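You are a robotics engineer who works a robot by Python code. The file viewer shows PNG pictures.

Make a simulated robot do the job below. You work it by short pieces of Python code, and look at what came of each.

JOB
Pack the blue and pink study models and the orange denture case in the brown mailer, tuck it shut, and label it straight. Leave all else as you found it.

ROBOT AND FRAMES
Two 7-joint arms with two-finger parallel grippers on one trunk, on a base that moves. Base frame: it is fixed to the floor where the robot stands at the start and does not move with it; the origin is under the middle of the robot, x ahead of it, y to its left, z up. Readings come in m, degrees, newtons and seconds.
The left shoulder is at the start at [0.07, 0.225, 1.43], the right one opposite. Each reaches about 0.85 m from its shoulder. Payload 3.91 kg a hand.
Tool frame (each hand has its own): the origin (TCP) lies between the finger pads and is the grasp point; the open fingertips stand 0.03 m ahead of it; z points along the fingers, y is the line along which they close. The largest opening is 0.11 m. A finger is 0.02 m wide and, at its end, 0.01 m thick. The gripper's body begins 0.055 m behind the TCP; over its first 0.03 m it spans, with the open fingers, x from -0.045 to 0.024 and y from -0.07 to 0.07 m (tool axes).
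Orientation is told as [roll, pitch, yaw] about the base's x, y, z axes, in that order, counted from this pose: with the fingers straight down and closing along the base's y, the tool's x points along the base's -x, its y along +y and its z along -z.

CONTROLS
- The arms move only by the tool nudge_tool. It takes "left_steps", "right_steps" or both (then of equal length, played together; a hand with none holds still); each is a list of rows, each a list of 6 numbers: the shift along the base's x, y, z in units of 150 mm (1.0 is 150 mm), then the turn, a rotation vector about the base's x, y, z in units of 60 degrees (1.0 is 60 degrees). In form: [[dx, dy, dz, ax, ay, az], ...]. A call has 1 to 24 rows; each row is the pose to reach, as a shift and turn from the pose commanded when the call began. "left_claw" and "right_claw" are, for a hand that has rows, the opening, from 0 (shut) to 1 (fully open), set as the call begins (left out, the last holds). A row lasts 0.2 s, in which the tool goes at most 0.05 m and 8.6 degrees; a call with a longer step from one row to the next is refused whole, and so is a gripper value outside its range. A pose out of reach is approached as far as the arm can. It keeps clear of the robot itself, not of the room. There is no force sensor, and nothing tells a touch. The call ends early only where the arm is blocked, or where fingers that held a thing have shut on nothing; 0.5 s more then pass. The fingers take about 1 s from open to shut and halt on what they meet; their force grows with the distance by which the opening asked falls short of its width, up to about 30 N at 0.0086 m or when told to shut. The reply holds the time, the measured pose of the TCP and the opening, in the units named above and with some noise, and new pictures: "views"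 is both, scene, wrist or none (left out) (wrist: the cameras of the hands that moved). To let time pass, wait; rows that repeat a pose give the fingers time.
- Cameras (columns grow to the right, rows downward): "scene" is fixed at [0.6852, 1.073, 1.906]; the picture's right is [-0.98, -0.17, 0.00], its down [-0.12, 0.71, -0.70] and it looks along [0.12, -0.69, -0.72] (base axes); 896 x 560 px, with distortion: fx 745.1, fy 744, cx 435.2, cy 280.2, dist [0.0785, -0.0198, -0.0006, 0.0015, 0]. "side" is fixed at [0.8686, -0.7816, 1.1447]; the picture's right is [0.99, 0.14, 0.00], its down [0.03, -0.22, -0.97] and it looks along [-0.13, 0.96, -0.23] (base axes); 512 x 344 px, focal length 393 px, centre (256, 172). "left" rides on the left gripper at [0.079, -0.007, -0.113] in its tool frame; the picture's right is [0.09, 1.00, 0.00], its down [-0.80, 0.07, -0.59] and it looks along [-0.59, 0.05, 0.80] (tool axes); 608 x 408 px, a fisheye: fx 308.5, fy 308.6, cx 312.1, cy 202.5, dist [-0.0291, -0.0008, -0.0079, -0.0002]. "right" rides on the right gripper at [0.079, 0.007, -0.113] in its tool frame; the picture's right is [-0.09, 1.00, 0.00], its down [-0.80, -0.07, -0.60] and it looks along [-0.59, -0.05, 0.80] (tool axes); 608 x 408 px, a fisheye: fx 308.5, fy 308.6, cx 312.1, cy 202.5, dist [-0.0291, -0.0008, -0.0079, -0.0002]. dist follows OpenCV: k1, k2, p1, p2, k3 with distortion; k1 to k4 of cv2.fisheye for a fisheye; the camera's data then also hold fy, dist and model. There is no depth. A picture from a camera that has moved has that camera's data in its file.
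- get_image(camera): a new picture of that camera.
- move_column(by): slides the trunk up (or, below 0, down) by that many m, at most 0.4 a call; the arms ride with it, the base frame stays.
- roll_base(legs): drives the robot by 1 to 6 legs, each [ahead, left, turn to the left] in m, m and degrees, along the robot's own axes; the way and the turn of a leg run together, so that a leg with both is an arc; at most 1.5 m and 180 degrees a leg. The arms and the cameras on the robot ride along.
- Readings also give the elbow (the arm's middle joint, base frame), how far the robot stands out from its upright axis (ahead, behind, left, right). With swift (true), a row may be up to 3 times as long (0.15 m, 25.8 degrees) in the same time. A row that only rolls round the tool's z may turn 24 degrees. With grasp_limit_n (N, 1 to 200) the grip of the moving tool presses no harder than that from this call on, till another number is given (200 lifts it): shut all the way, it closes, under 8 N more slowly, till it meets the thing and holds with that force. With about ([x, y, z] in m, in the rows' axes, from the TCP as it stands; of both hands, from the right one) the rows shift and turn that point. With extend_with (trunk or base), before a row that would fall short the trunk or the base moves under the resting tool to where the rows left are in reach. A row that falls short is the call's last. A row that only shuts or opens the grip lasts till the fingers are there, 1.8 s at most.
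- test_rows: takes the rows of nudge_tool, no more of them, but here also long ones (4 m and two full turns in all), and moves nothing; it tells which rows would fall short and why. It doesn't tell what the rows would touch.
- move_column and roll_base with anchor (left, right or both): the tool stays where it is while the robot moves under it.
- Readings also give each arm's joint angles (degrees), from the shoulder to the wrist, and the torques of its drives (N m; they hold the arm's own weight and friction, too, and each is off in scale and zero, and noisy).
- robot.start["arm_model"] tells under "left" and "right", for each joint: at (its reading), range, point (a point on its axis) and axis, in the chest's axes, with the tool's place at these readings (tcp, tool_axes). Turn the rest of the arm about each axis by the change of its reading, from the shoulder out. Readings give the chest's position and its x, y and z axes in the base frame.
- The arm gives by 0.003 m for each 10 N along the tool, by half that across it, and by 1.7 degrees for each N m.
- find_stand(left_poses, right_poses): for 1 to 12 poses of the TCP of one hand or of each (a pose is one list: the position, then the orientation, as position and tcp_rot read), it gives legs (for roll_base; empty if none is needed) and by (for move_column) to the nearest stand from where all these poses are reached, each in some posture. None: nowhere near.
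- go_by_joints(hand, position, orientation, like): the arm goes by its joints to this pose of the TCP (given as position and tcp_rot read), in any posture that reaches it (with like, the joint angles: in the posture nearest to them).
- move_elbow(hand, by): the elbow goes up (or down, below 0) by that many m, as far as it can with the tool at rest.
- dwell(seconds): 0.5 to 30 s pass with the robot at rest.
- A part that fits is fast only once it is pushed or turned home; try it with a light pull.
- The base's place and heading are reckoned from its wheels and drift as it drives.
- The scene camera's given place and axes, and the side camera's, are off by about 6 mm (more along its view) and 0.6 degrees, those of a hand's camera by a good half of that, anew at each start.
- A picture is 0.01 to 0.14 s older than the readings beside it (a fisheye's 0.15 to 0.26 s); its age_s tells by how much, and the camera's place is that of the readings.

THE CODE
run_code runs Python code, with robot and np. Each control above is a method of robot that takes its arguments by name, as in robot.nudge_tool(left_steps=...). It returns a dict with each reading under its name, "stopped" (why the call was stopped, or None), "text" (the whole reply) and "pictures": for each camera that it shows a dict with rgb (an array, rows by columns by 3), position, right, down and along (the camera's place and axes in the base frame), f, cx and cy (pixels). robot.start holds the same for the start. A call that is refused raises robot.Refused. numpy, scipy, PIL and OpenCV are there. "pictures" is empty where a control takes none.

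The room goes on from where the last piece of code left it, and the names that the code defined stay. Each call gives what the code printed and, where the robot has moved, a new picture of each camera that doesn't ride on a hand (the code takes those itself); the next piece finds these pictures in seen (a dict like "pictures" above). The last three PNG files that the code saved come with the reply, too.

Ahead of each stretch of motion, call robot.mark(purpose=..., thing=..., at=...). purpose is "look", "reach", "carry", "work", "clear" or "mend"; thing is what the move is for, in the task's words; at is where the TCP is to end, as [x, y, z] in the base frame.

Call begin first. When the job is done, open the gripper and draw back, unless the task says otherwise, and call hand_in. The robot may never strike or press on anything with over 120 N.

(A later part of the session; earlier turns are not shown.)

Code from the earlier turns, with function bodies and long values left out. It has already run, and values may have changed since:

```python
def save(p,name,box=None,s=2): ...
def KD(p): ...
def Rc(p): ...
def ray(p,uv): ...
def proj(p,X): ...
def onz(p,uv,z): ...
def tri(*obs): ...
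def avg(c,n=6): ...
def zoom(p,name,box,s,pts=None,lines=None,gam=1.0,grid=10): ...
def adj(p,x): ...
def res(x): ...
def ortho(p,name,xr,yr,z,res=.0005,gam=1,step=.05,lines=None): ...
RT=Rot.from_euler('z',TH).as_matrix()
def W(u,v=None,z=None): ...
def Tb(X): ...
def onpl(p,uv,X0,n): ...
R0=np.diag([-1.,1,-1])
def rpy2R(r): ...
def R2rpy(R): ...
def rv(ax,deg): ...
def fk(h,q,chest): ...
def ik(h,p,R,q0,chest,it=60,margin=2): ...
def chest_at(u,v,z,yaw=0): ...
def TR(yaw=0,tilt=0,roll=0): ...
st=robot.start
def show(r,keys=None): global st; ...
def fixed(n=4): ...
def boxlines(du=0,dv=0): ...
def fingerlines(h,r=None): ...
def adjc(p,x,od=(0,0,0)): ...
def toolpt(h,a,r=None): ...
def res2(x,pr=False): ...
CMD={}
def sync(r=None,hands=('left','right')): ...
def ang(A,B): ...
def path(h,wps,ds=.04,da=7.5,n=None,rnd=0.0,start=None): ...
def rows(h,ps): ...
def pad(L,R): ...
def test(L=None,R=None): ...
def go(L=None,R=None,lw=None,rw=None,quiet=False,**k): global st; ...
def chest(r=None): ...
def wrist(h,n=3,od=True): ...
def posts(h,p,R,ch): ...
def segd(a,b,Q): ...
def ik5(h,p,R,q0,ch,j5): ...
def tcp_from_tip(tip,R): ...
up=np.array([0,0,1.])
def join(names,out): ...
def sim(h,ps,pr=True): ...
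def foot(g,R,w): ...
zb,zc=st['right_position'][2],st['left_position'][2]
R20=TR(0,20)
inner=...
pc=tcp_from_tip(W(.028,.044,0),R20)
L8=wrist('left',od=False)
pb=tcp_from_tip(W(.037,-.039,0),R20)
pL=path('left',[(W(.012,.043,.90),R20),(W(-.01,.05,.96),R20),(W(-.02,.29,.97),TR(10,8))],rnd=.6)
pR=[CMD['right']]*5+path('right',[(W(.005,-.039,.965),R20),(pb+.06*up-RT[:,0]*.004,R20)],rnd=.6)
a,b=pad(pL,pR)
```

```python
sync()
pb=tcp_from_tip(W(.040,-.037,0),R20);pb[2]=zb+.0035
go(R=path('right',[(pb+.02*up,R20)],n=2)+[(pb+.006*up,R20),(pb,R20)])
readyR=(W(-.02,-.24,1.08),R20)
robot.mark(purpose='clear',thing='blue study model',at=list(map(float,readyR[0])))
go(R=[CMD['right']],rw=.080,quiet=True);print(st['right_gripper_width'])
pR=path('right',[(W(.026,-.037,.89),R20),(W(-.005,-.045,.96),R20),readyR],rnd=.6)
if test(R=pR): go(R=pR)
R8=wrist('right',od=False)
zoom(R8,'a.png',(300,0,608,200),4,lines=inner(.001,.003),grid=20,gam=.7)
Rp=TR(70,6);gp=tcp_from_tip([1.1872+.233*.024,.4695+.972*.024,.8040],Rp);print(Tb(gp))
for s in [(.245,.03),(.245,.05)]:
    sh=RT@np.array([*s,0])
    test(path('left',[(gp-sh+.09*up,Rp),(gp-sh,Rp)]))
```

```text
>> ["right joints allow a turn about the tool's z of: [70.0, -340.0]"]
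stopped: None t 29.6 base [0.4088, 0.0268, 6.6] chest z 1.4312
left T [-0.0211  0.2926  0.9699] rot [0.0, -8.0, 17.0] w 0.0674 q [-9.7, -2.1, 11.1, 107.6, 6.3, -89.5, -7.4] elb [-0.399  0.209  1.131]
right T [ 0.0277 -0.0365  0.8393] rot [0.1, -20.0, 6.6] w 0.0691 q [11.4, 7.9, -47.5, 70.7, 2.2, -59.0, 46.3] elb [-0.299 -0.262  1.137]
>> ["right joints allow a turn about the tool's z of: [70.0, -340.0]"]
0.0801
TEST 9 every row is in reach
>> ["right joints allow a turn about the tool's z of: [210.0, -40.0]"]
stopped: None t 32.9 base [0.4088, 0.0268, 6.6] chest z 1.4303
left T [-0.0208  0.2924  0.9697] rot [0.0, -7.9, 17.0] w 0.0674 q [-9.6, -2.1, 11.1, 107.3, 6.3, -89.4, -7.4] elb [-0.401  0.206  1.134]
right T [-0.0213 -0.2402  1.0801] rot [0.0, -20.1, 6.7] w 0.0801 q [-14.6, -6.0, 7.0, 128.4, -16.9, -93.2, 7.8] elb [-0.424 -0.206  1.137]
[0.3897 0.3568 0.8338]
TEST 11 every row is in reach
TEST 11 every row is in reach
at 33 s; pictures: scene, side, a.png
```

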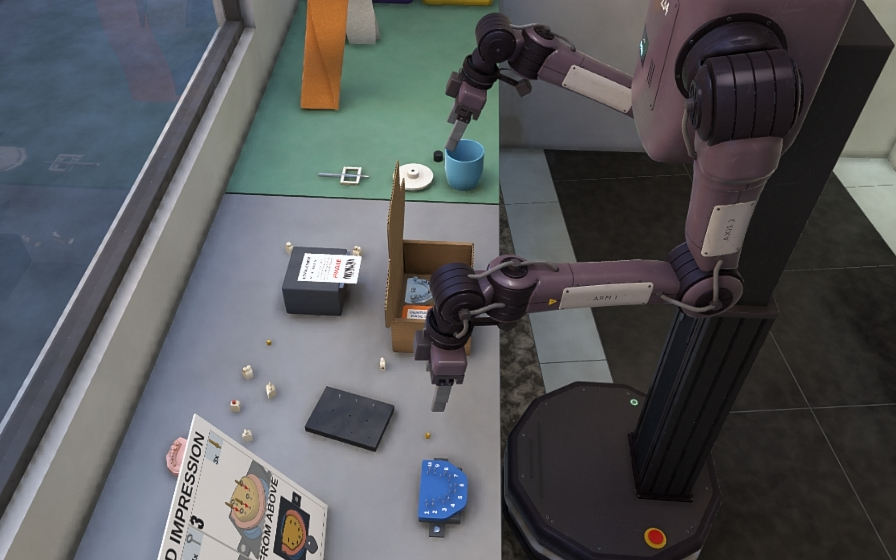

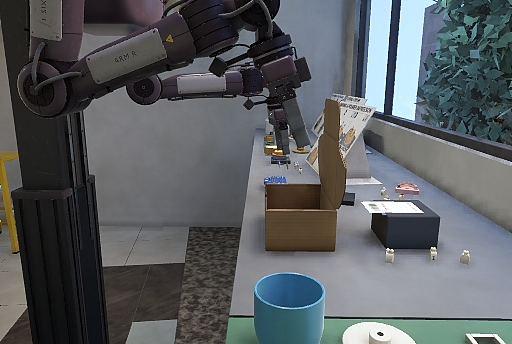

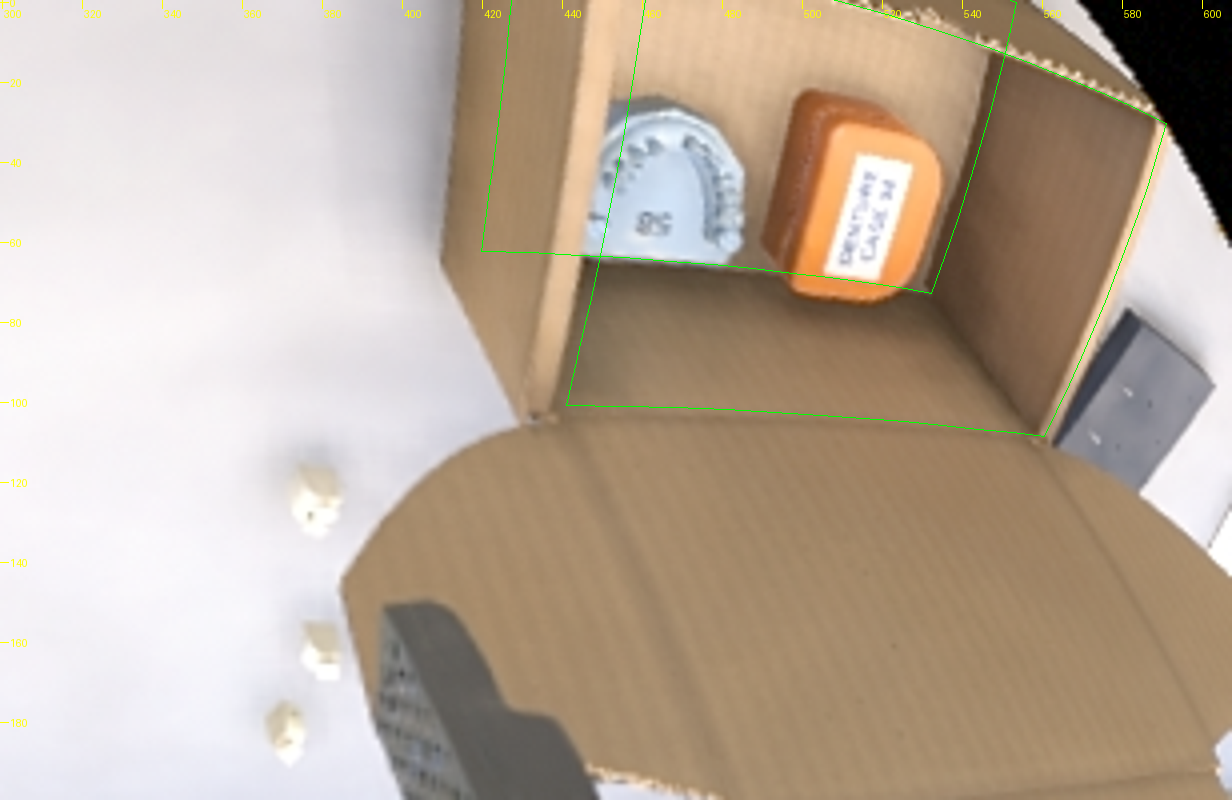

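```python
robot.mark(purpose='reach',thing='pink study model',at=list(map(float,gp)))
r=robot.roll_base(legs=[[.243,.03,0]]);show(r);sync()
pL=path('left',[(gp+.10*up,TR(62,6)),(gp+.05*up,Rp)],rnd=.6,da=8)
d=sim('left',pL)
if test(pL) and d>.07:
    go(pL,lw=.09)
    L9=wrist('left',od=False)
    save(L9,'a.png',None,1.5)
    ortho(L9,'b.png',(1.13,1.255),(.43,.555),.8125,res=.00016,step=.01,lines=foot(gp,Rp,.09))
```

```text
stopped: None t 35.5 base [0.6531, 0.0906, 7.0] chest z 1.4309
left T [0.2231 0.3243 0.9697] rot [0.0, -7.8, 17.2] w 0.0674 q [-9.6, -2.1, 11.1, 107.4, 6.3, -89.4, -7.4] elb [-0.155  0.238  1.129]
right T [ 0.2236 -0.2069  1.081 ] rot [-0.2, -20.1, 6.9] w 0.0801 q [-14.6, -5.6, 6.6, 128.4, -16.8, -93.2, 8.2] elb [-0.179 -0.177  1.136]
left [0.248 0.329 0.964] [ -4.   0.   9. 101.  10. -89.  -1.] 0.0 elb [-0.128  0.252  1.131] 0.178
left [0.273 0.334 0.959] [  1.   2.   7.  95.  14. -89.   5.] 0.0 elb [-0.102  0.26   1.132] 0.175
left [0.298 0.339 0.954] [  6.   3.   6.  88.  17. -88.  10.] 0.0 elb [-0.074  0.265  1.136] 0.174
left [0.323 0.344 0.948] [ 12.   4.   5.  80.  21. -86.  15.] 0.0 elb [-0.046  0.268  1.142] 0.176
left [0.347 0.349 0.943] [ 18.   4.   4.  72.  23. -85.  20.] 0.0 elb [-0.016  0.268  1.152] 0.18
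left [0.371 0.353 0.936] [ 24.   3.   5.  62.  26. -82.  25.] 0.0001 elb [0.015 0.267 1.166] 0.189
left [0.387 0.356 0.918] [ 30.   2.   6.  51.  27. -77.  30.] 0.0001 elb [0.04  0.263 1.181] 0.189
left [0.39  0.357 0.884] [ 34.   2.  10.  39.  26. -68.  35.] 0.0002 elb [0.059 0.26  1.195] 0.191
TEST 8 every row is in reach
>> ["left joints allow a turn about the tool's z of: [360.0, -250.0]"]
stopped: None t 37.7 base [0.6531, 0.0905, 7.0] chest z 1.4316
left T [0.3889 0.3573 0.8823] rot [0.0, -6.3, 76.9] w 0.0896 q [32.3, 1.4, 9.4, 42.7, 27.1, -69.3, 35.2] elb [0.051 0.256 1.19 ]
right T [ 0.2225 -0.2059  1.081 ] rot [-0.2, -20.2, 6.9] w 0.0801 q [-14.9, -5.6, 6.7, 128.7, -16.9, -93.2, 8.2] elb [-0.182 -0.174  1.136]
at 38 s; pictures: scene, side, a.png, b.png
```

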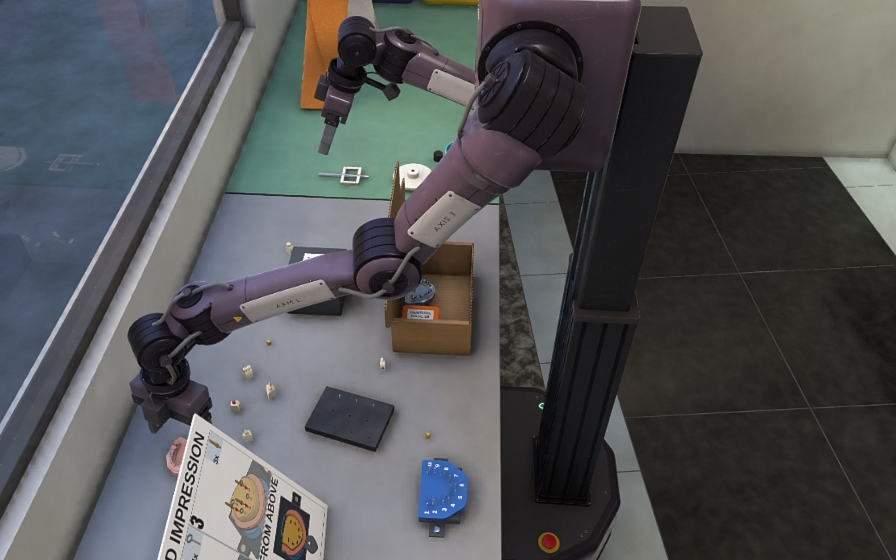

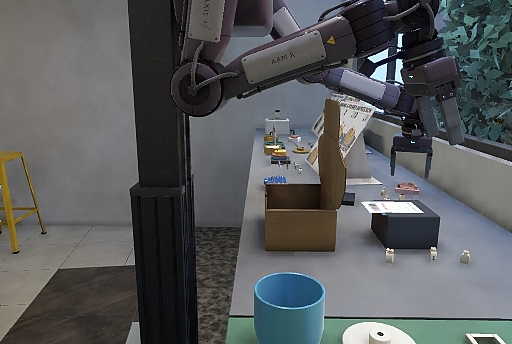

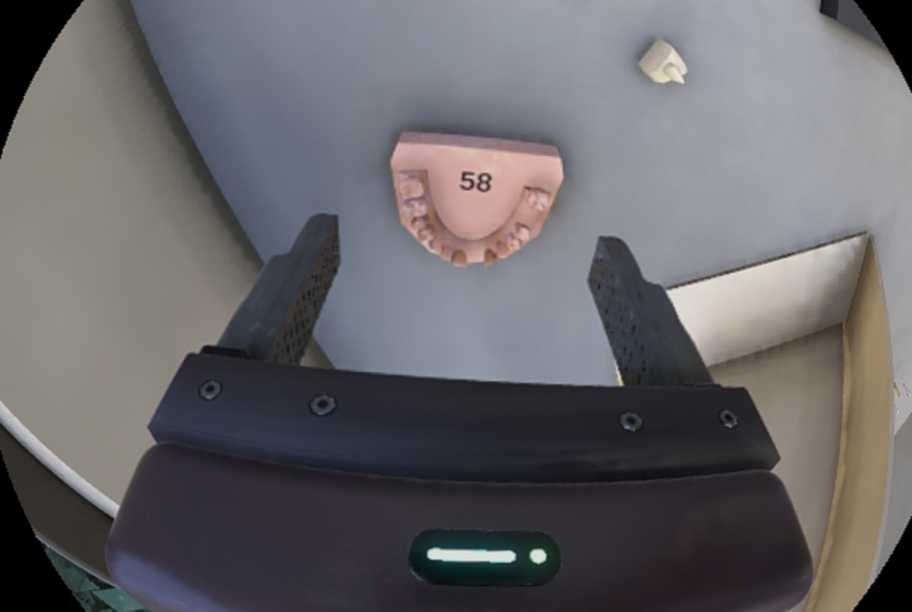

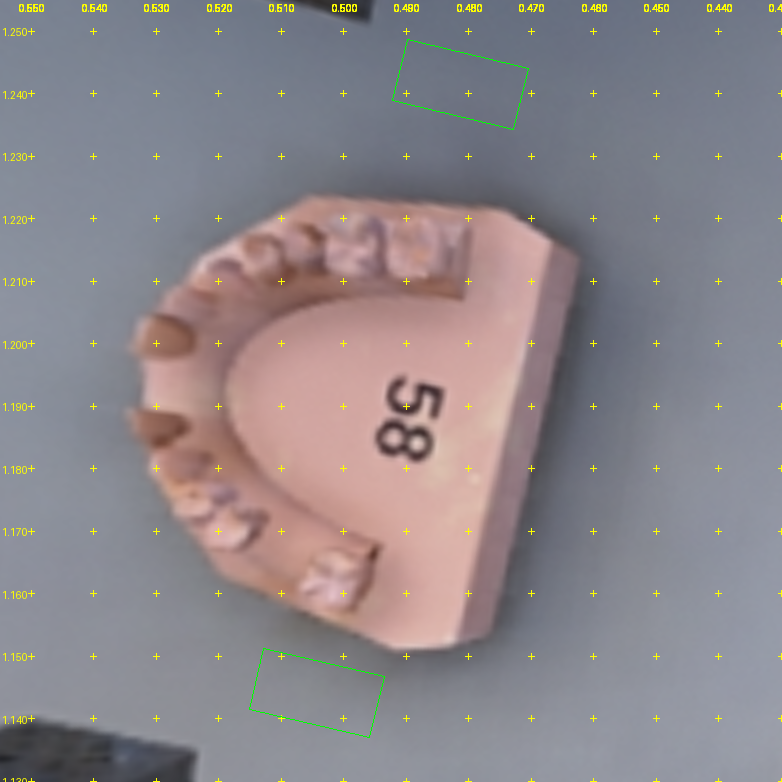

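```python
sync()
gp=tcp_from_tip([1.1895,.4969,.8035],Rp)
go(path('left',[(gp+.025*up,Rp)],n=2)+[(gp+.008*up,Rp),(gp,Rp)])
go([CMD['left']],lw=0,grasp_limit_n=18)
zp=st['left_position'][2]
L10=wrist('left',od=False)
R6t=TR(0,6)
if .066<st['left_gripper_width']<.073:
    robot.mark(purpose='carry',thing='pink study model',at=list(map(float,W(-.033,0,.838))))
    pL=path('left',[(gp+.08*up,TR(66,6)),(W(.21,.30,.96),TR(10,6))],rnd=.6,da=8)
    if test(pL): go(pL)
L11=wrist('left',od=False)
save(np.hstack([L10['rgb'],L11['rgb']]),'a.png',None,1.5)
```

```text
>> ["left joints allow a turn about the tool's z of: [270.0, -140.0]"]
stopped: None t 39.7 base [0.6531, 0.0905, 7.0] chest z 1.4316
left T [0.3851 0.3622 0.8344] rot [0.3, -5.8, 76.4] w 0.0896 q [40.1, 3.6, 12.7, 21.6, 19.2, -56.9, 40.7] elb [0.083 0.269 1.213]
right T [ 0.223  -0.2058  1.0809] rot [-0.2, -20.2, 6.9] w 0.0801 q [-14.9, -5.6, 6.7, 128.7, -16.8, -93.2, 8.2] elb [-0.182 -0.174  1.136]
>> ["left joints allow a turn about the tool's z of: [270.0, -140.0]"]
stopped: None t 41.1 base [0.6531, 0.0905, 7.0] chest z 1.4316
left T [0.3851 0.3606 0.8351] rot [0.2, -5.7, 76.5] w 0.0703 q [39.4, 3.4, 12.9, 22.8, 19.6, -57.4, 40.2] elb [0.083 0.268 1.214]
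right T [ 0.223  -0.2056  1.0809] rot [-0.2, -20.2, 6.9] w 0.0801 q [-14.9, -5.6, 6.7, 128.7, -16.8, -93.2, 8.2] elb [-0.182 -0.174  1.136]
TEST 9 every row is in reach
>> ["left joints allow a turn about the tool's z of: [230.0, -230.0]"]
stopped: None t 43.4 base [0.6531, 0.0905, 7.0] chest z 1.4296
left T [0.2093 0.2993 0.9622] rot [0.1, -5.8, 16.5] w 0.0703 q [-12.0, -0.6, 5.2, 108.0, 12.0, -90.1, -7.6] elb [-0.165  0.243  1.134]
right T [ 0.2226 -0.2061  1.0809] rot [-0.2, -20.2, 6.9] w 0.0801 q [-14.5, -5.6, 6.6, 128.3, -16.8, -93.2, 8.2] elb [-0.181 -0.177  1.139]
at 43 s; pictures: scene, side, a.png
```

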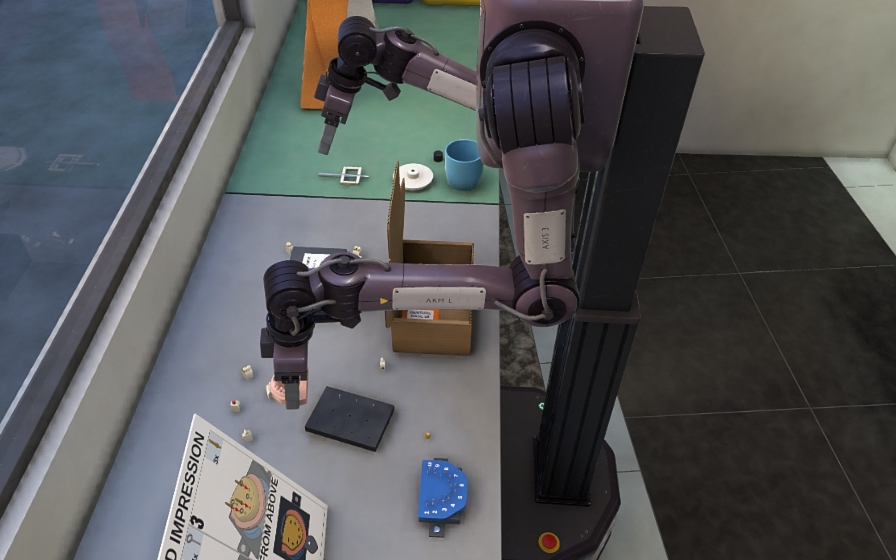

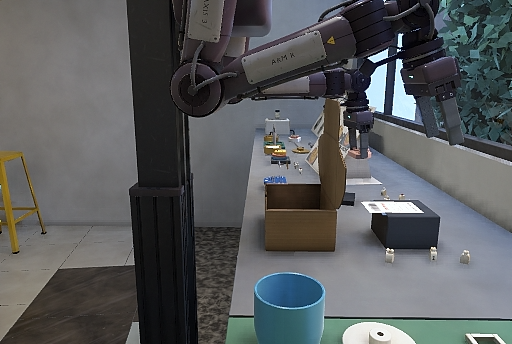

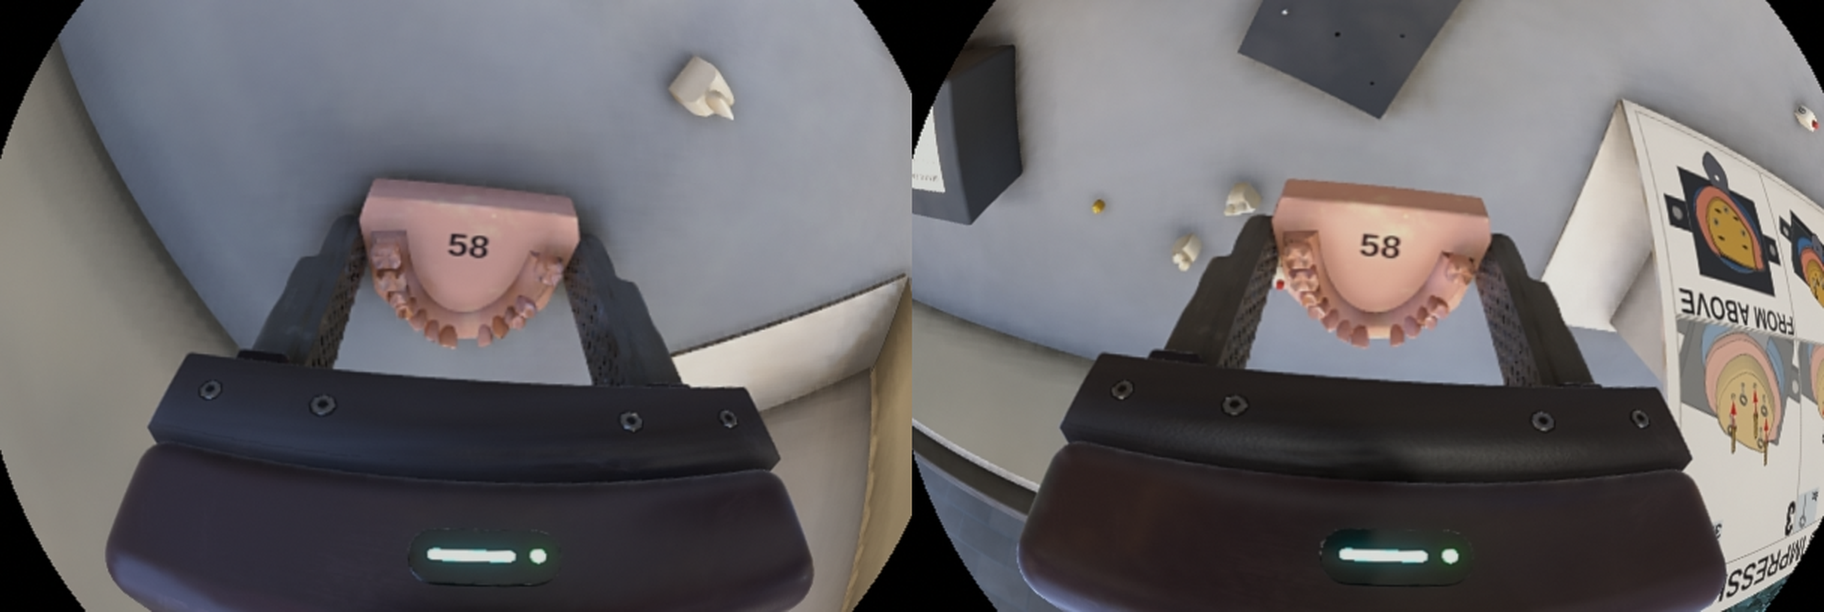

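```python
BX={'u':0.001,'v':0.003,'yaw':0.}
def B(a): return W(np.array([BX['u'],BX['v'],0])+rv([0,0,1],BX['yaw'])@np.array(a,float))
def BRm(): return RT@rv([0,0,1],BX['yaw'])
def toB(X): return (np.array(X)-B([0,0,0]))@BRm()
HU,HZ,CV,LL,FL=.0705,.8915,.097,.137,.079
def lidR(phi): return rv([0,1,0],-(90-phi))
def wingpose(sg,psi,phi,al,r0=.058,s0=.082,back=0,out=0):
    # lid frame with the lid upright; wing folded by 90 points to -u
    Rw=rv([0,0,1],-sg*(90-psi))
    Rt=rv([0,1,0],-al)@R0
    tip=np.array([-r0,sg*out,s0]);p=tip-Rt[:,2]*(.03+back)
    p=lidR(phi)@(Rw@p+[0,sg*CV,0])+[HU,0,HZ]
    return B(p),BRm()@lidR(phi)@Rw@Rt
def simc(h,ps,q,ch,every=1):
    for i,(p,R) in enumerate(ps):
        q,e,pts=ik(h,p,R,q,ch)
        if i%every==0 or e>.001 or i==len(ps)-1:print(h,i,Tb(p).round(3),q.round(0),round(e,4),'elb',Tb(pts[3]).round(3))
    return q
ch=chest_at(-.48,0,1.43)
for h,sg,al,s0 in [('left',1,40,.082),('right',-1,15,.086)]:
    start=(W(-.035,0,.95),R6t) if h=='left' else (W(-.06,-.23,1.08),R20)
    ps=path(h,[wingpose(sg,0,90,al,s0=s0,back=.06)],start=start)+[wingpose(sg,p,90,al,s0=s0) for p in np.linspace(0,90,13)]+[wingpose(sg,90,f,al,s0=s0) for f in np.linspace(85,50,8)]
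    q=simc(h,ps,st[h+'_joint angles'],ch,3)
```

```text
left 0 [-0.027  0.017  0.957] [  5.  -2. -32.  89.  15. -87.  11.] 0.0 elb [-0.365  0.202  1.134]
left 3 [-0.002  0.066  0.978] [ -1. -10. -10.  96.  -4. -84. -14.] 0.0001 elb [-0.394  0.168  1.135]
left 6 [0.022 0.116 1.   ] [ 13. -21.  27.  88. -68. -89.  -3.] 0.0001 elb [-0.328  0.125  1.158]
left 7 [0.031 0.133 1.007] [ 20. -21.  37.  81. -82. -91.  -3.] 0.0079 elb [-0.294  0.128  1.17 ]
left 8 [0.039 0.149 1.014] [ 27. -21.  47.  75. -82. -95. -15.] 0.0178 elb [-0.266  0.13   1.183]
left 9 [0.047 0.166 1.021] [  36.  -21.   60.   68.  -82. -104.  -29.] 0.0203 elb [-0.231  0.133  1.206]
left 10 [0.055 0.183 1.028] [  43.  -21.   73.   65.  -82. -113.  -41.] 0.0137 elb [-0.206  0.135  1.227]
left 11 [0.063 0.199 1.035] [  43.  -21.   68.   69.  -60. -113.  -65.] 0.008 elb [-0.208  0.134  1.225]
left 12 [0.072 0.216 1.042] [  39.  -20.   57.   73.  -29. -113.  -96.] 0.0001 elb [-0.218  0.138  1.214]
left 15 [0.051 0.175 0.996] [  38.  -21.   71.   66.  -82. -102.  -44.] 0.0047 elb [-0.228  0.134  1.208]
left 16 [0.042 0.171 0.996] [ 30. -21.  60.  72. -82. -91. -34.] 0.0128 elb [-0.257  0.133  1.187]
left 17 [0.033 0.167 0.996] [ 20. -21.  50.  81. -82. -80. -22.] 0.0095 elb [-0.297  0.131  1.167]
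left 18 [0.024 0.161 0.996] [ 13. -20.  42.  89. -80. -73. -14.] 0.0001 elb [-0.331  0.132  1.155]
left 21 [0.005 0.139 0.996] [-12. -19.  14. 107. -32. -60. -19.] 0.0001 elb [-0.446  0.132  1.147]
left 24 [-0.005  0.11   0.996] [-18. -10. -14. 109.  20. -51. -22.] 0.0001 elb [-0.481  0.168  1.144]
left 27 [-0.023  0.1    0.981] [-24.  -8. -20. 107.  25. -31. -16.] 0.0 elb [-0.512  0.176  1.152]
left 30 [-0.043  0.1    0.954] [-29.  -4. -20.  99.  20.  -5.  -7.] 0.0 elb [-0.535  0.196  1.159]
left 33 [-0.055  0.1    0.922] [-26.  -4. -20.  83.  19.  22.  -1.] 0.0 elb [-0.523  0.198  1.154]
right 0 [-0.05  -0.226  1.079] [-11.  -9.   9. 125. -19. -94.   0.] 0.0 elb [-0.445 -0.18   1.135]
right 3 [-0.02  -0.213  1.075] [ -2. -17.  16. 117. -26. -98. -22.] 0.0 elb [-0.396 -0.141  1.142]
right 6 [ 0.011 -0.201  1.072] [   9.  -21.   22.  108.  -31. -103.  -40.] 0.0 elb [-0.347 -0.126  1.153]
right 9 [ 0.041 -0.188  1.068] [  18.  -21.   25.   96.  -35. -107.  -56.] 0.0 elb [-0.302 -0.128  1.167]
right 12 [ 0.071 -0.175  1.064] [  27.  -18.   27.   82.  -39. -110.  -69.] 0.0 elb [-0.259 -0.141  1.183]
right 15 [ 0.054 -0.158  1.006] [ 17. -15.  19.  84. -35. -98. -54.] 0.0 elb [-0.303 -0.154  1.158]
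right 18 [ 0.031 -0.146  1.006] [  8. -13.   9.  94. -26. -93. -35.] 0.0 elb [-0.349 -0.16   1.143]
right 21 [ 0.015 -0.127  1.006] [  1.  -6.  -5. 100. -13. -89. -13.] 0.0 elb [-0.38  -0.191  1.133]
right 24 [ 0.006 -0.103  1.006] [  2.   3. -20. 101.   3. -88.  11.] 0.0 elb [-0.376 -0.232  1.131]
right 27 [-0.013 -0.094  0.993] [ -0.  15. -34. 106.  12. -77.  25.] 0.0001 elb [-0.393 -0.291  1.137]
right 30 [-0.037 -0.094  0.968] [  2.  29. -56. 106.  33. -58.  30.] 0.0 elb [-0.385 -0.358  1.161]
right 33 [-0.053 -0.094  0.937] [  3.  29. -69.  97.  52. -37.  29.] 0.0 elb [-0.388 -0.355  1.16 ]
at 43 s; pictures: none, as the robot has not moved
```

```python
def scan(h,p,R,ch,js=(-80,-60,-40,-20,0,20,40,60,80),pr=True):
    out=[]
    for j5 in js:
        best=None
        for q0 in ([0,10,-10,95,0,-50,0],[20,30,-50,80,0,-20,0]):
            q,e,pts=ik5(h,p,R,q0,ch,j5)
            if e<.001: best=(q,pts);break
        if best: out.append(best)
    if pr:
        for q,pts in out: print('    ',q.round(0),'elb',Tb(pts[3]).round(3))
    return out
for stand in [(-.48,0,1.43,0),(-.48,.06,1.43,0),(-.52,.08,1.43,0)]:
    ch=chest_at(*stand);print(stand)
    for psi in (20,35,50):
        print('  psi',psi);scan('left',*wingpose(1,psi,90,35,r0=.06),ch,js=(-80,-60,-40,-20))
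    print('  right');scan('right',*wingpose(-1,0,90,0,s0=.086),ch,js=(-60,-40,-20,0,20))
    print('  right20');scan('right',*wingpose(-1,25,90,0,s0=.086),ch,js=(-60,-40,-20,0,20))
```

```text
(-0.48, 0, 1.43, 0)
  psi 20
     [ 21.  24.  -8.  76. -80. -32.  15.] elb [-0.291  0.342  1.18 ]
     [ 35.  45. -48.  81. -60.  -6.  32.] elb [-0.268  0.424  1.256]
     [ 61.  52. -89.  85. -40.   8.  48.] elb [-0.232  0.448  1.334]
     [  84.   48. -125.   88.  -20.   15.   64.] elb [-0.197  0.435  1.398]
  psi 35
     [  9.   4.  14.  88. -80. -55.  13.] elb [-0.343  0.251  1.138]
     [ 16.  38. -25.  92. -60. -25.  37.] elb [-0.325  0.402  1.203]
     [ 43.  55. -69.  95. -40. -10.  56.] elb [-0.275  0.458  1.297]
     [  78.   53. -118.   97.  -20.   -2.   73.] elb [-0.221  0.454  1.383]
  psi 50
     [ -2.   8.   4. 100. -60. -54.  21.] elb [-0.397  0.267  1.133]
     [ 23.  50. -48. 103. -40. -28.  60.] elb [-0.317  0.445  1.248]
     [  71.   55. -111.  104.  -20.  -19.   84.] elb [-0.233  0.459  1.364]
  right
     [  88.   20. -120.   69.  -60.    9.   52.] elb [-0.122 -0.314  1.41 ]
     [  23.   -6.    3.   74.  -40. -100.  -51.] elb [-0.271 -0.196  1.165]
     [  21.   -5.   -3.   77.  -20. -100.  -66.] elb [-0.28  -0.201  1.16 ]
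     [  21.   -3.   -8.   78.    0. -100.  -81.] elb [-0.283 -0.206  1.158]
     [  22.   -2.  -14.   77.   20. -100.  -96.] elb [-0.279 -0.211  1.16 ]
  right20
     [  88.   23. -120.   77.  -60.    5.   80.] elb [-0.126 -0.327  1.412]
     [  18.   -7.    3.   81.  -40. -102.  -26.] elb [-0.294 -0.188  1.155]
     [  17.   -5.   -3.   84.  -20. -101.  -41.] elb [-0.303 -0.198  1.15 ]
     [  16.   -3.   -9.   84.    0. -101.  -55.] elb [-0.305 -0.208  1.149]
     [  17.   -1.  -15.   84.   20. -101.  -70.] elb [-0.3   -0.216  1.15 ]
(-0.48, 0.06, 1.43, 0)
  psi 20
     [ 19.  12.  -4.  76. -80. -44.  14.] elb [-0.291  0.348  1.161]
     [ 35.  37. -47.  82. -60. -13.  35.] elb [-0.256  0.455  1.236]
     [ 60.  45. -88.  86. -40.   2.  52.] elb [-0.213  0.484  1.321]
     [  83.   41. -123.   88.  -20.    9.   69.] elb [-0.175  0.469  1.392]
  psi 35
     [ 15.  28. -25.  92. -60. -34.  36.] elb [-0.319  0.419  1.177]
     [ 44.  47. -71.  95. -40. -16.  60.] elb [-0.251  0.492  1.281]
     [  78.   45. -118.   97.  -20.   -7.   79.] elb [-0.19   0.484  1.377]
  psi 50
     [ -6. -10.   4. 102. -40. -65.  -6.] elb [-0.417  0.236  1.134]
     [  75.   45. -115.  103.  -20.  -24.   92.] elb [-0.192  0.482  1.364]
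  right
     [  88.   28. -120.   71.  -60.    8.   45.] elb [-0.137 -0.293  1.41 ]
     [  23.   -3.   10.   76.  -40. -101.  -58.] elb [-0.273 -0.151  1.162]
     [  21.   -2.    4.   79.  -20. -100.  -73.] elb [-0.283 -0.156  1.157]
     [  20.   -1.   -2.   80.    0. -100.  -88.] elb [-0.286 -0.162  1.156]
     [  21.    1.   -7.   79.   20. -100. -103.] elb [-0.283 -0.168  1.157]
  right20
     [  88.   31. -119.   78.  -60.    4.   74.] elb [-0.144 -0.307  1.413]
     [  18.   -5.   10.   83.  -40. -103.  -34.] elb [-0.296 -0.141  1.152]
     [  16.   -3.    4.   85.  -20. -102.  -48.] elb [-0.307 -0.151  1.148]
     [  15.   -1.   -2.   86.    0. -101.  -63.] elb [-0.31  -0.162  1.146]
     [  16.    2.   -8.   85.   20. -102.  -77.] elb [-0.306 -0.172  1.148]
(-0.52, 0.08, 1.43, 0)
  psi 20
     [ 42.  31. -51.  71. -60. -12.  33.] elb [-0.26   0.445  1.243]
     [ 65.  37. -91.  76. -40.   6.  53.] elb [-0.222  0.471  1.324]
     [  83.   33. -123.   79.  -20.   14.   72.] elb [-0.192  0.455  1.388]
  psi 35
     [ 22.  21. -25.  82. -60. -37.  32.] elb [-0.326  0.406  1.176]
     [ 52.  41. -77.  86. -40. -13.  61.] elb [-0.256  0.485  1.287]
     [  80.   37. -119.   88.  -20.   -3.   83.] elb [-0.204  0.472  1.38 ]
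  psi 50
     [  3.  -2.  -4.  93. -40. -62.   4.] elb [-0.41   0.29   1.133]
     [ -0. -19.   5.  95. -20. -68. -29.] elb [-0.428  0.211  1.146]
  right
     [  86.   23. -122.   57.  -60.   14.   39.] elb [-0.167 -0.249  1.403]
     [ 31.   1.   9.  64. -40. -96. -58.] elb [-0.275 -0.152  1.185]
     [ 29.   0.   5.  67. -20. -97. -75.] elb [-0.285 -0.149  1.178]
     [ 28.   0.   1.  68.   0. -97. -91.] elb [-0.288 -0.148  1.176]
     [  29.    0.   -4.   67.   20.  -97. -107.] elb [-0.285 -0.147  1.178]
  right20
     [  87.   27. -120.   66.  -60.   10.   67.] elb [-0.175 -0.269  1.408]
     [ 26.  -2.  10.  72. -40. -99. -34.] elb [-0.298 -0.141  1.17 ]
     [ 24.  -1.   5.  75. -20. -99. -50.] elb [-0.308 -0.143  1.164]
     [ 23.   0.   0.  76.   0. -99. -65.] elb [-0.312 -0.146  1.162]
     [ 24.   1.  -5.  75.  20. -99. -80.] elb [-0.308 -0.149  1.164]
at 43 s; pictures: none, as the robot has not moved
```

```python
r=robot.roll_base(legs=[[-.283,0,-.3]]);show(r);sync()
pL=path('left',[(W(-.033,.0,.95),R6t)])
if test(pL):
    go(pL)
    L12=wrist('left',od=False)
    zoom(L12,'a.png',(60,0,540,300),3,lines=inner(.001,.003),grid=20,gam=.7)
```

```text
stopped: None t 45.8 base [0.3697, 0.0506, 7.1] chest z 1.431
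left T [-0.0765  0.2951  0.9626] rot [0.2, -6.0, 16.7] w 0.0703 q [-12.1, -0.5, 5.1, 108.2, 12.1, -90.1, -7.5] elb [-0.452  0.244  1.133]
right T [-0.0612 -0.2097  1.0827] rot [-0.2, -20.2, 7.0] w 0.0801 q [-14.7, -5.6, 6.6, 128.5, -16.8, -93.2, 8.2] elb [-0.465 -0.18   1.138]
TEST 8 every row is in reach
>> ["left joints allow a turn about the tool's z of: [360.0, -40.0]"]
stopped: None t 48.5 base [0.3697, 0.0506, 7.1] chest z 1.4316
left T [-0.0296  0.0017  0.9473] rot [-0.2, -6.0, 6.7] w 0.0703 q [9.6, -4.1, -39.4, 82.7, 18.9, -87.6, 20.4] elb [-0.345  0.211  1.141]
right T [-0.0586 -0.2106  1.0802] rot [-0.1, -20.1, 7.0] w 0.0801 q [-14.7, -5.6, 6.6, 128.5, -16.8, -93.2, 8.2] elb [-0.465 -0.18   1.138]
at 48 s; pictures: scene, side, a.png
```

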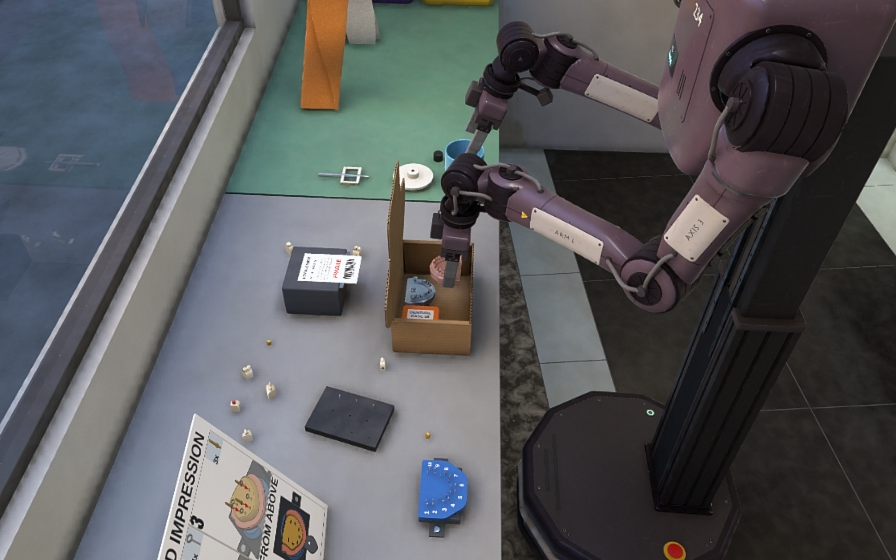

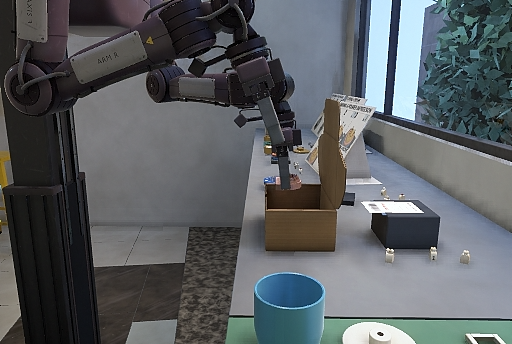

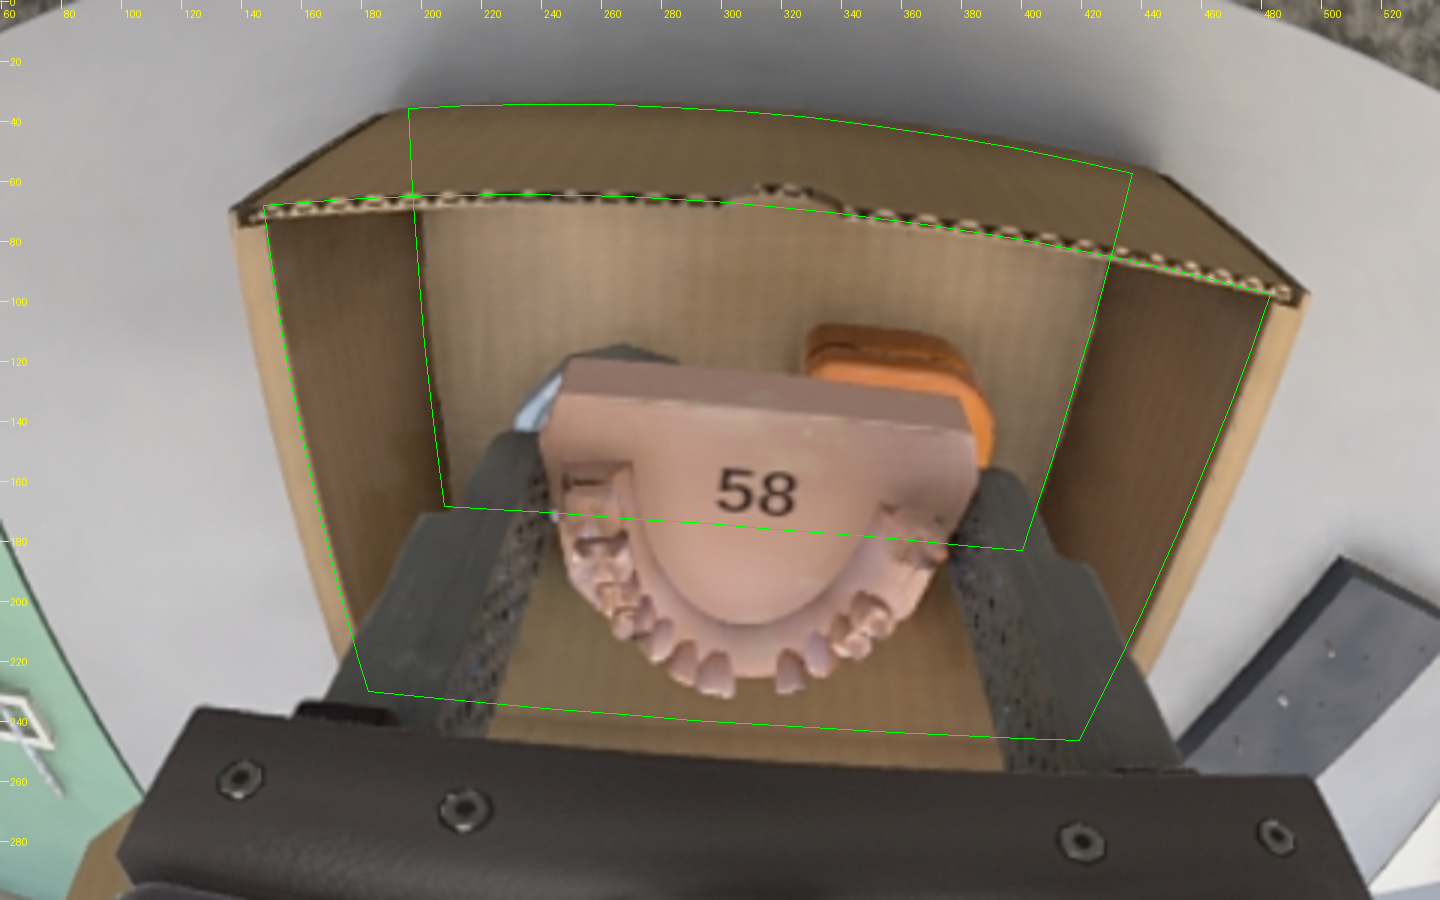

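```python
sync()
pp=tcp_from_tip(W(-.031,-.016,0),R6t);pp[2]=zp+.0035
cur=CMD['left'][0];zt=.8125+(cur[2]-zp)
ol=[onz(L12,uv,zt) for uv in [(246,130.5),(382.5,143.5),(384.5,159),(367,200),(338,220),(309,226),(280,217),(249,192),(239.5,145),(246,130.5)]]
ol=[q+pp-cur for q in ol];print([Tb(q).round(3) for q in ol])
R12=wrist('right',od=False);S12,D12=fixed()
ortho(R12,'c1.png',(.76,.94),(-.02,.2),.816,res=.0003,step=.02,lines=[ol]+inner(.002,.003)[:1]+foot(pp,R6t,.08))
ortho(L12,'c2.png',(.76,.94),(-.02,.2),.804,res=.0003,step=.02,lines=[ol]+inner(.002,.003)[:1]+foot(pp,R6t,.08))
join(['c1.png','c2.png'],'a.png')
```

```text
[array([-0.05 , -0.048,  0.816]), array([-0.05 ,  0.018,  0.816]), array([-0.041,  0.021,  0.816]), array([-0.013,  0.018,  0.816]), array([0.005, 0.004, 0.816]), array([ 0.011, -0.013,  0.816]), array([ 0.005, -0.03 ,  0.816]), array([-0.012, -0.047,  0.816]), array([-0.042, -0.051,  0.816]), array([-0.05 , -0.048,  0.816])]
at 48 s; pictures: a.png
```

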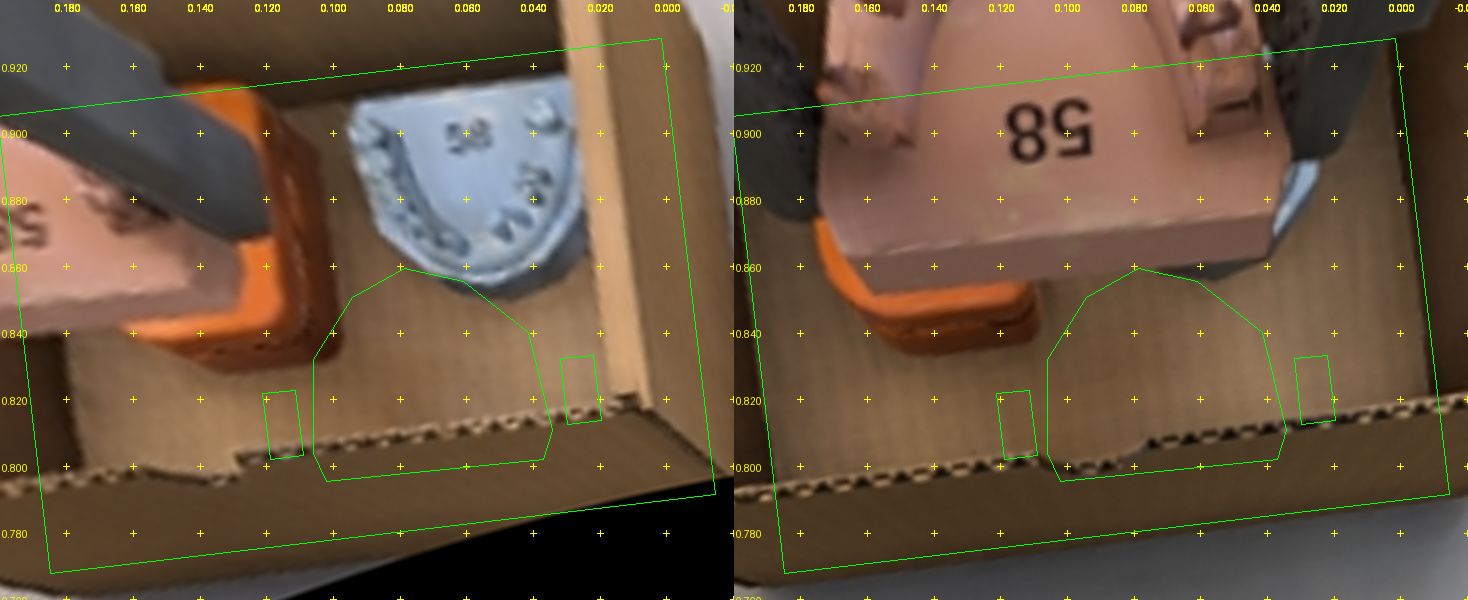

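```python
R5t=TR(0,4.7)
pp=tcp_from_tip(W(-.0345,-.015,0),R5t);pp[2]=zp+.004
go(path('left',[(pp+.07*up,R5t),(pp+.03*up,R5t)],n=3)+[(pp+.015*up,R5t),(pp+.005*up,R5t),(pp,R5t)])
L13=wrist('left',od=False)
robot.mark(purpose='clear',thing='pink study model',at=list(map(float,pp+.12*up)))
go([CMD['left']],lw=.084,quiet=True)
go(path('left',[(pp+.04*up,R5t),(W(-.035,-.005,.96),TR(0,10))],rnd=.5))
L14=wrist('left',od=False)
zoom(L14,'a.png',(60,0,540,300),3,lines=inner(.002,.003),grid=20,gam=.7)
```

```text
>> ["left joints allow a turn about the tool's z of: [340.0, 0.0]"]
stopped: None t 50.6 base [0.3697, 0.0506, 7.1] chest z 1.4315
left T [-0.0361 -0.0156  0.8393] rot [0.1, -4.4, 6.7] w 0.0703 q [13.7, -7.1, -38.8, 59.2, -0.8, -70.7, 39.7] elb [-0.325  0.191  1.146]
right T [-0.0588 -0.2105  1.0804] rot [-0.1, -20.2, 7.0] w 0.0801 q [-14.8, -5.6, 6.6, 128.6, -16.8, -93.2, 8.2] elb [-0.465 -0.18   1.138]
>> ["left joints allow a turn about the tool's z of: [340.0, 0.0]"]
>> ["left joints allow a turn about the tool's z of: [360.0, -110.0]"]
stopped: None t 52.6 base [0.3697, 0.0506, 7.1] chest z 1.4315
left T [-0.0356 -0.0038  0.9624] rot [0.3, -9.8, 6.6] w 0.0843 q [9.9, 0.2, -41.8, 87.8, 1.0, -87.8, 40.3] elb [-0.342  0.231  1.136]
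right T [-0.0588 -0.2101  1.0804] rot [-0.1, -20.1, 7.0] w 0.0801 q [-14.7, -5.6, 6.7, 128.5, -16.8, -93.3, 8.2] elb [-0.465 -0.18   1.138]
at 53 s; pictures: scene, side, a.png
```

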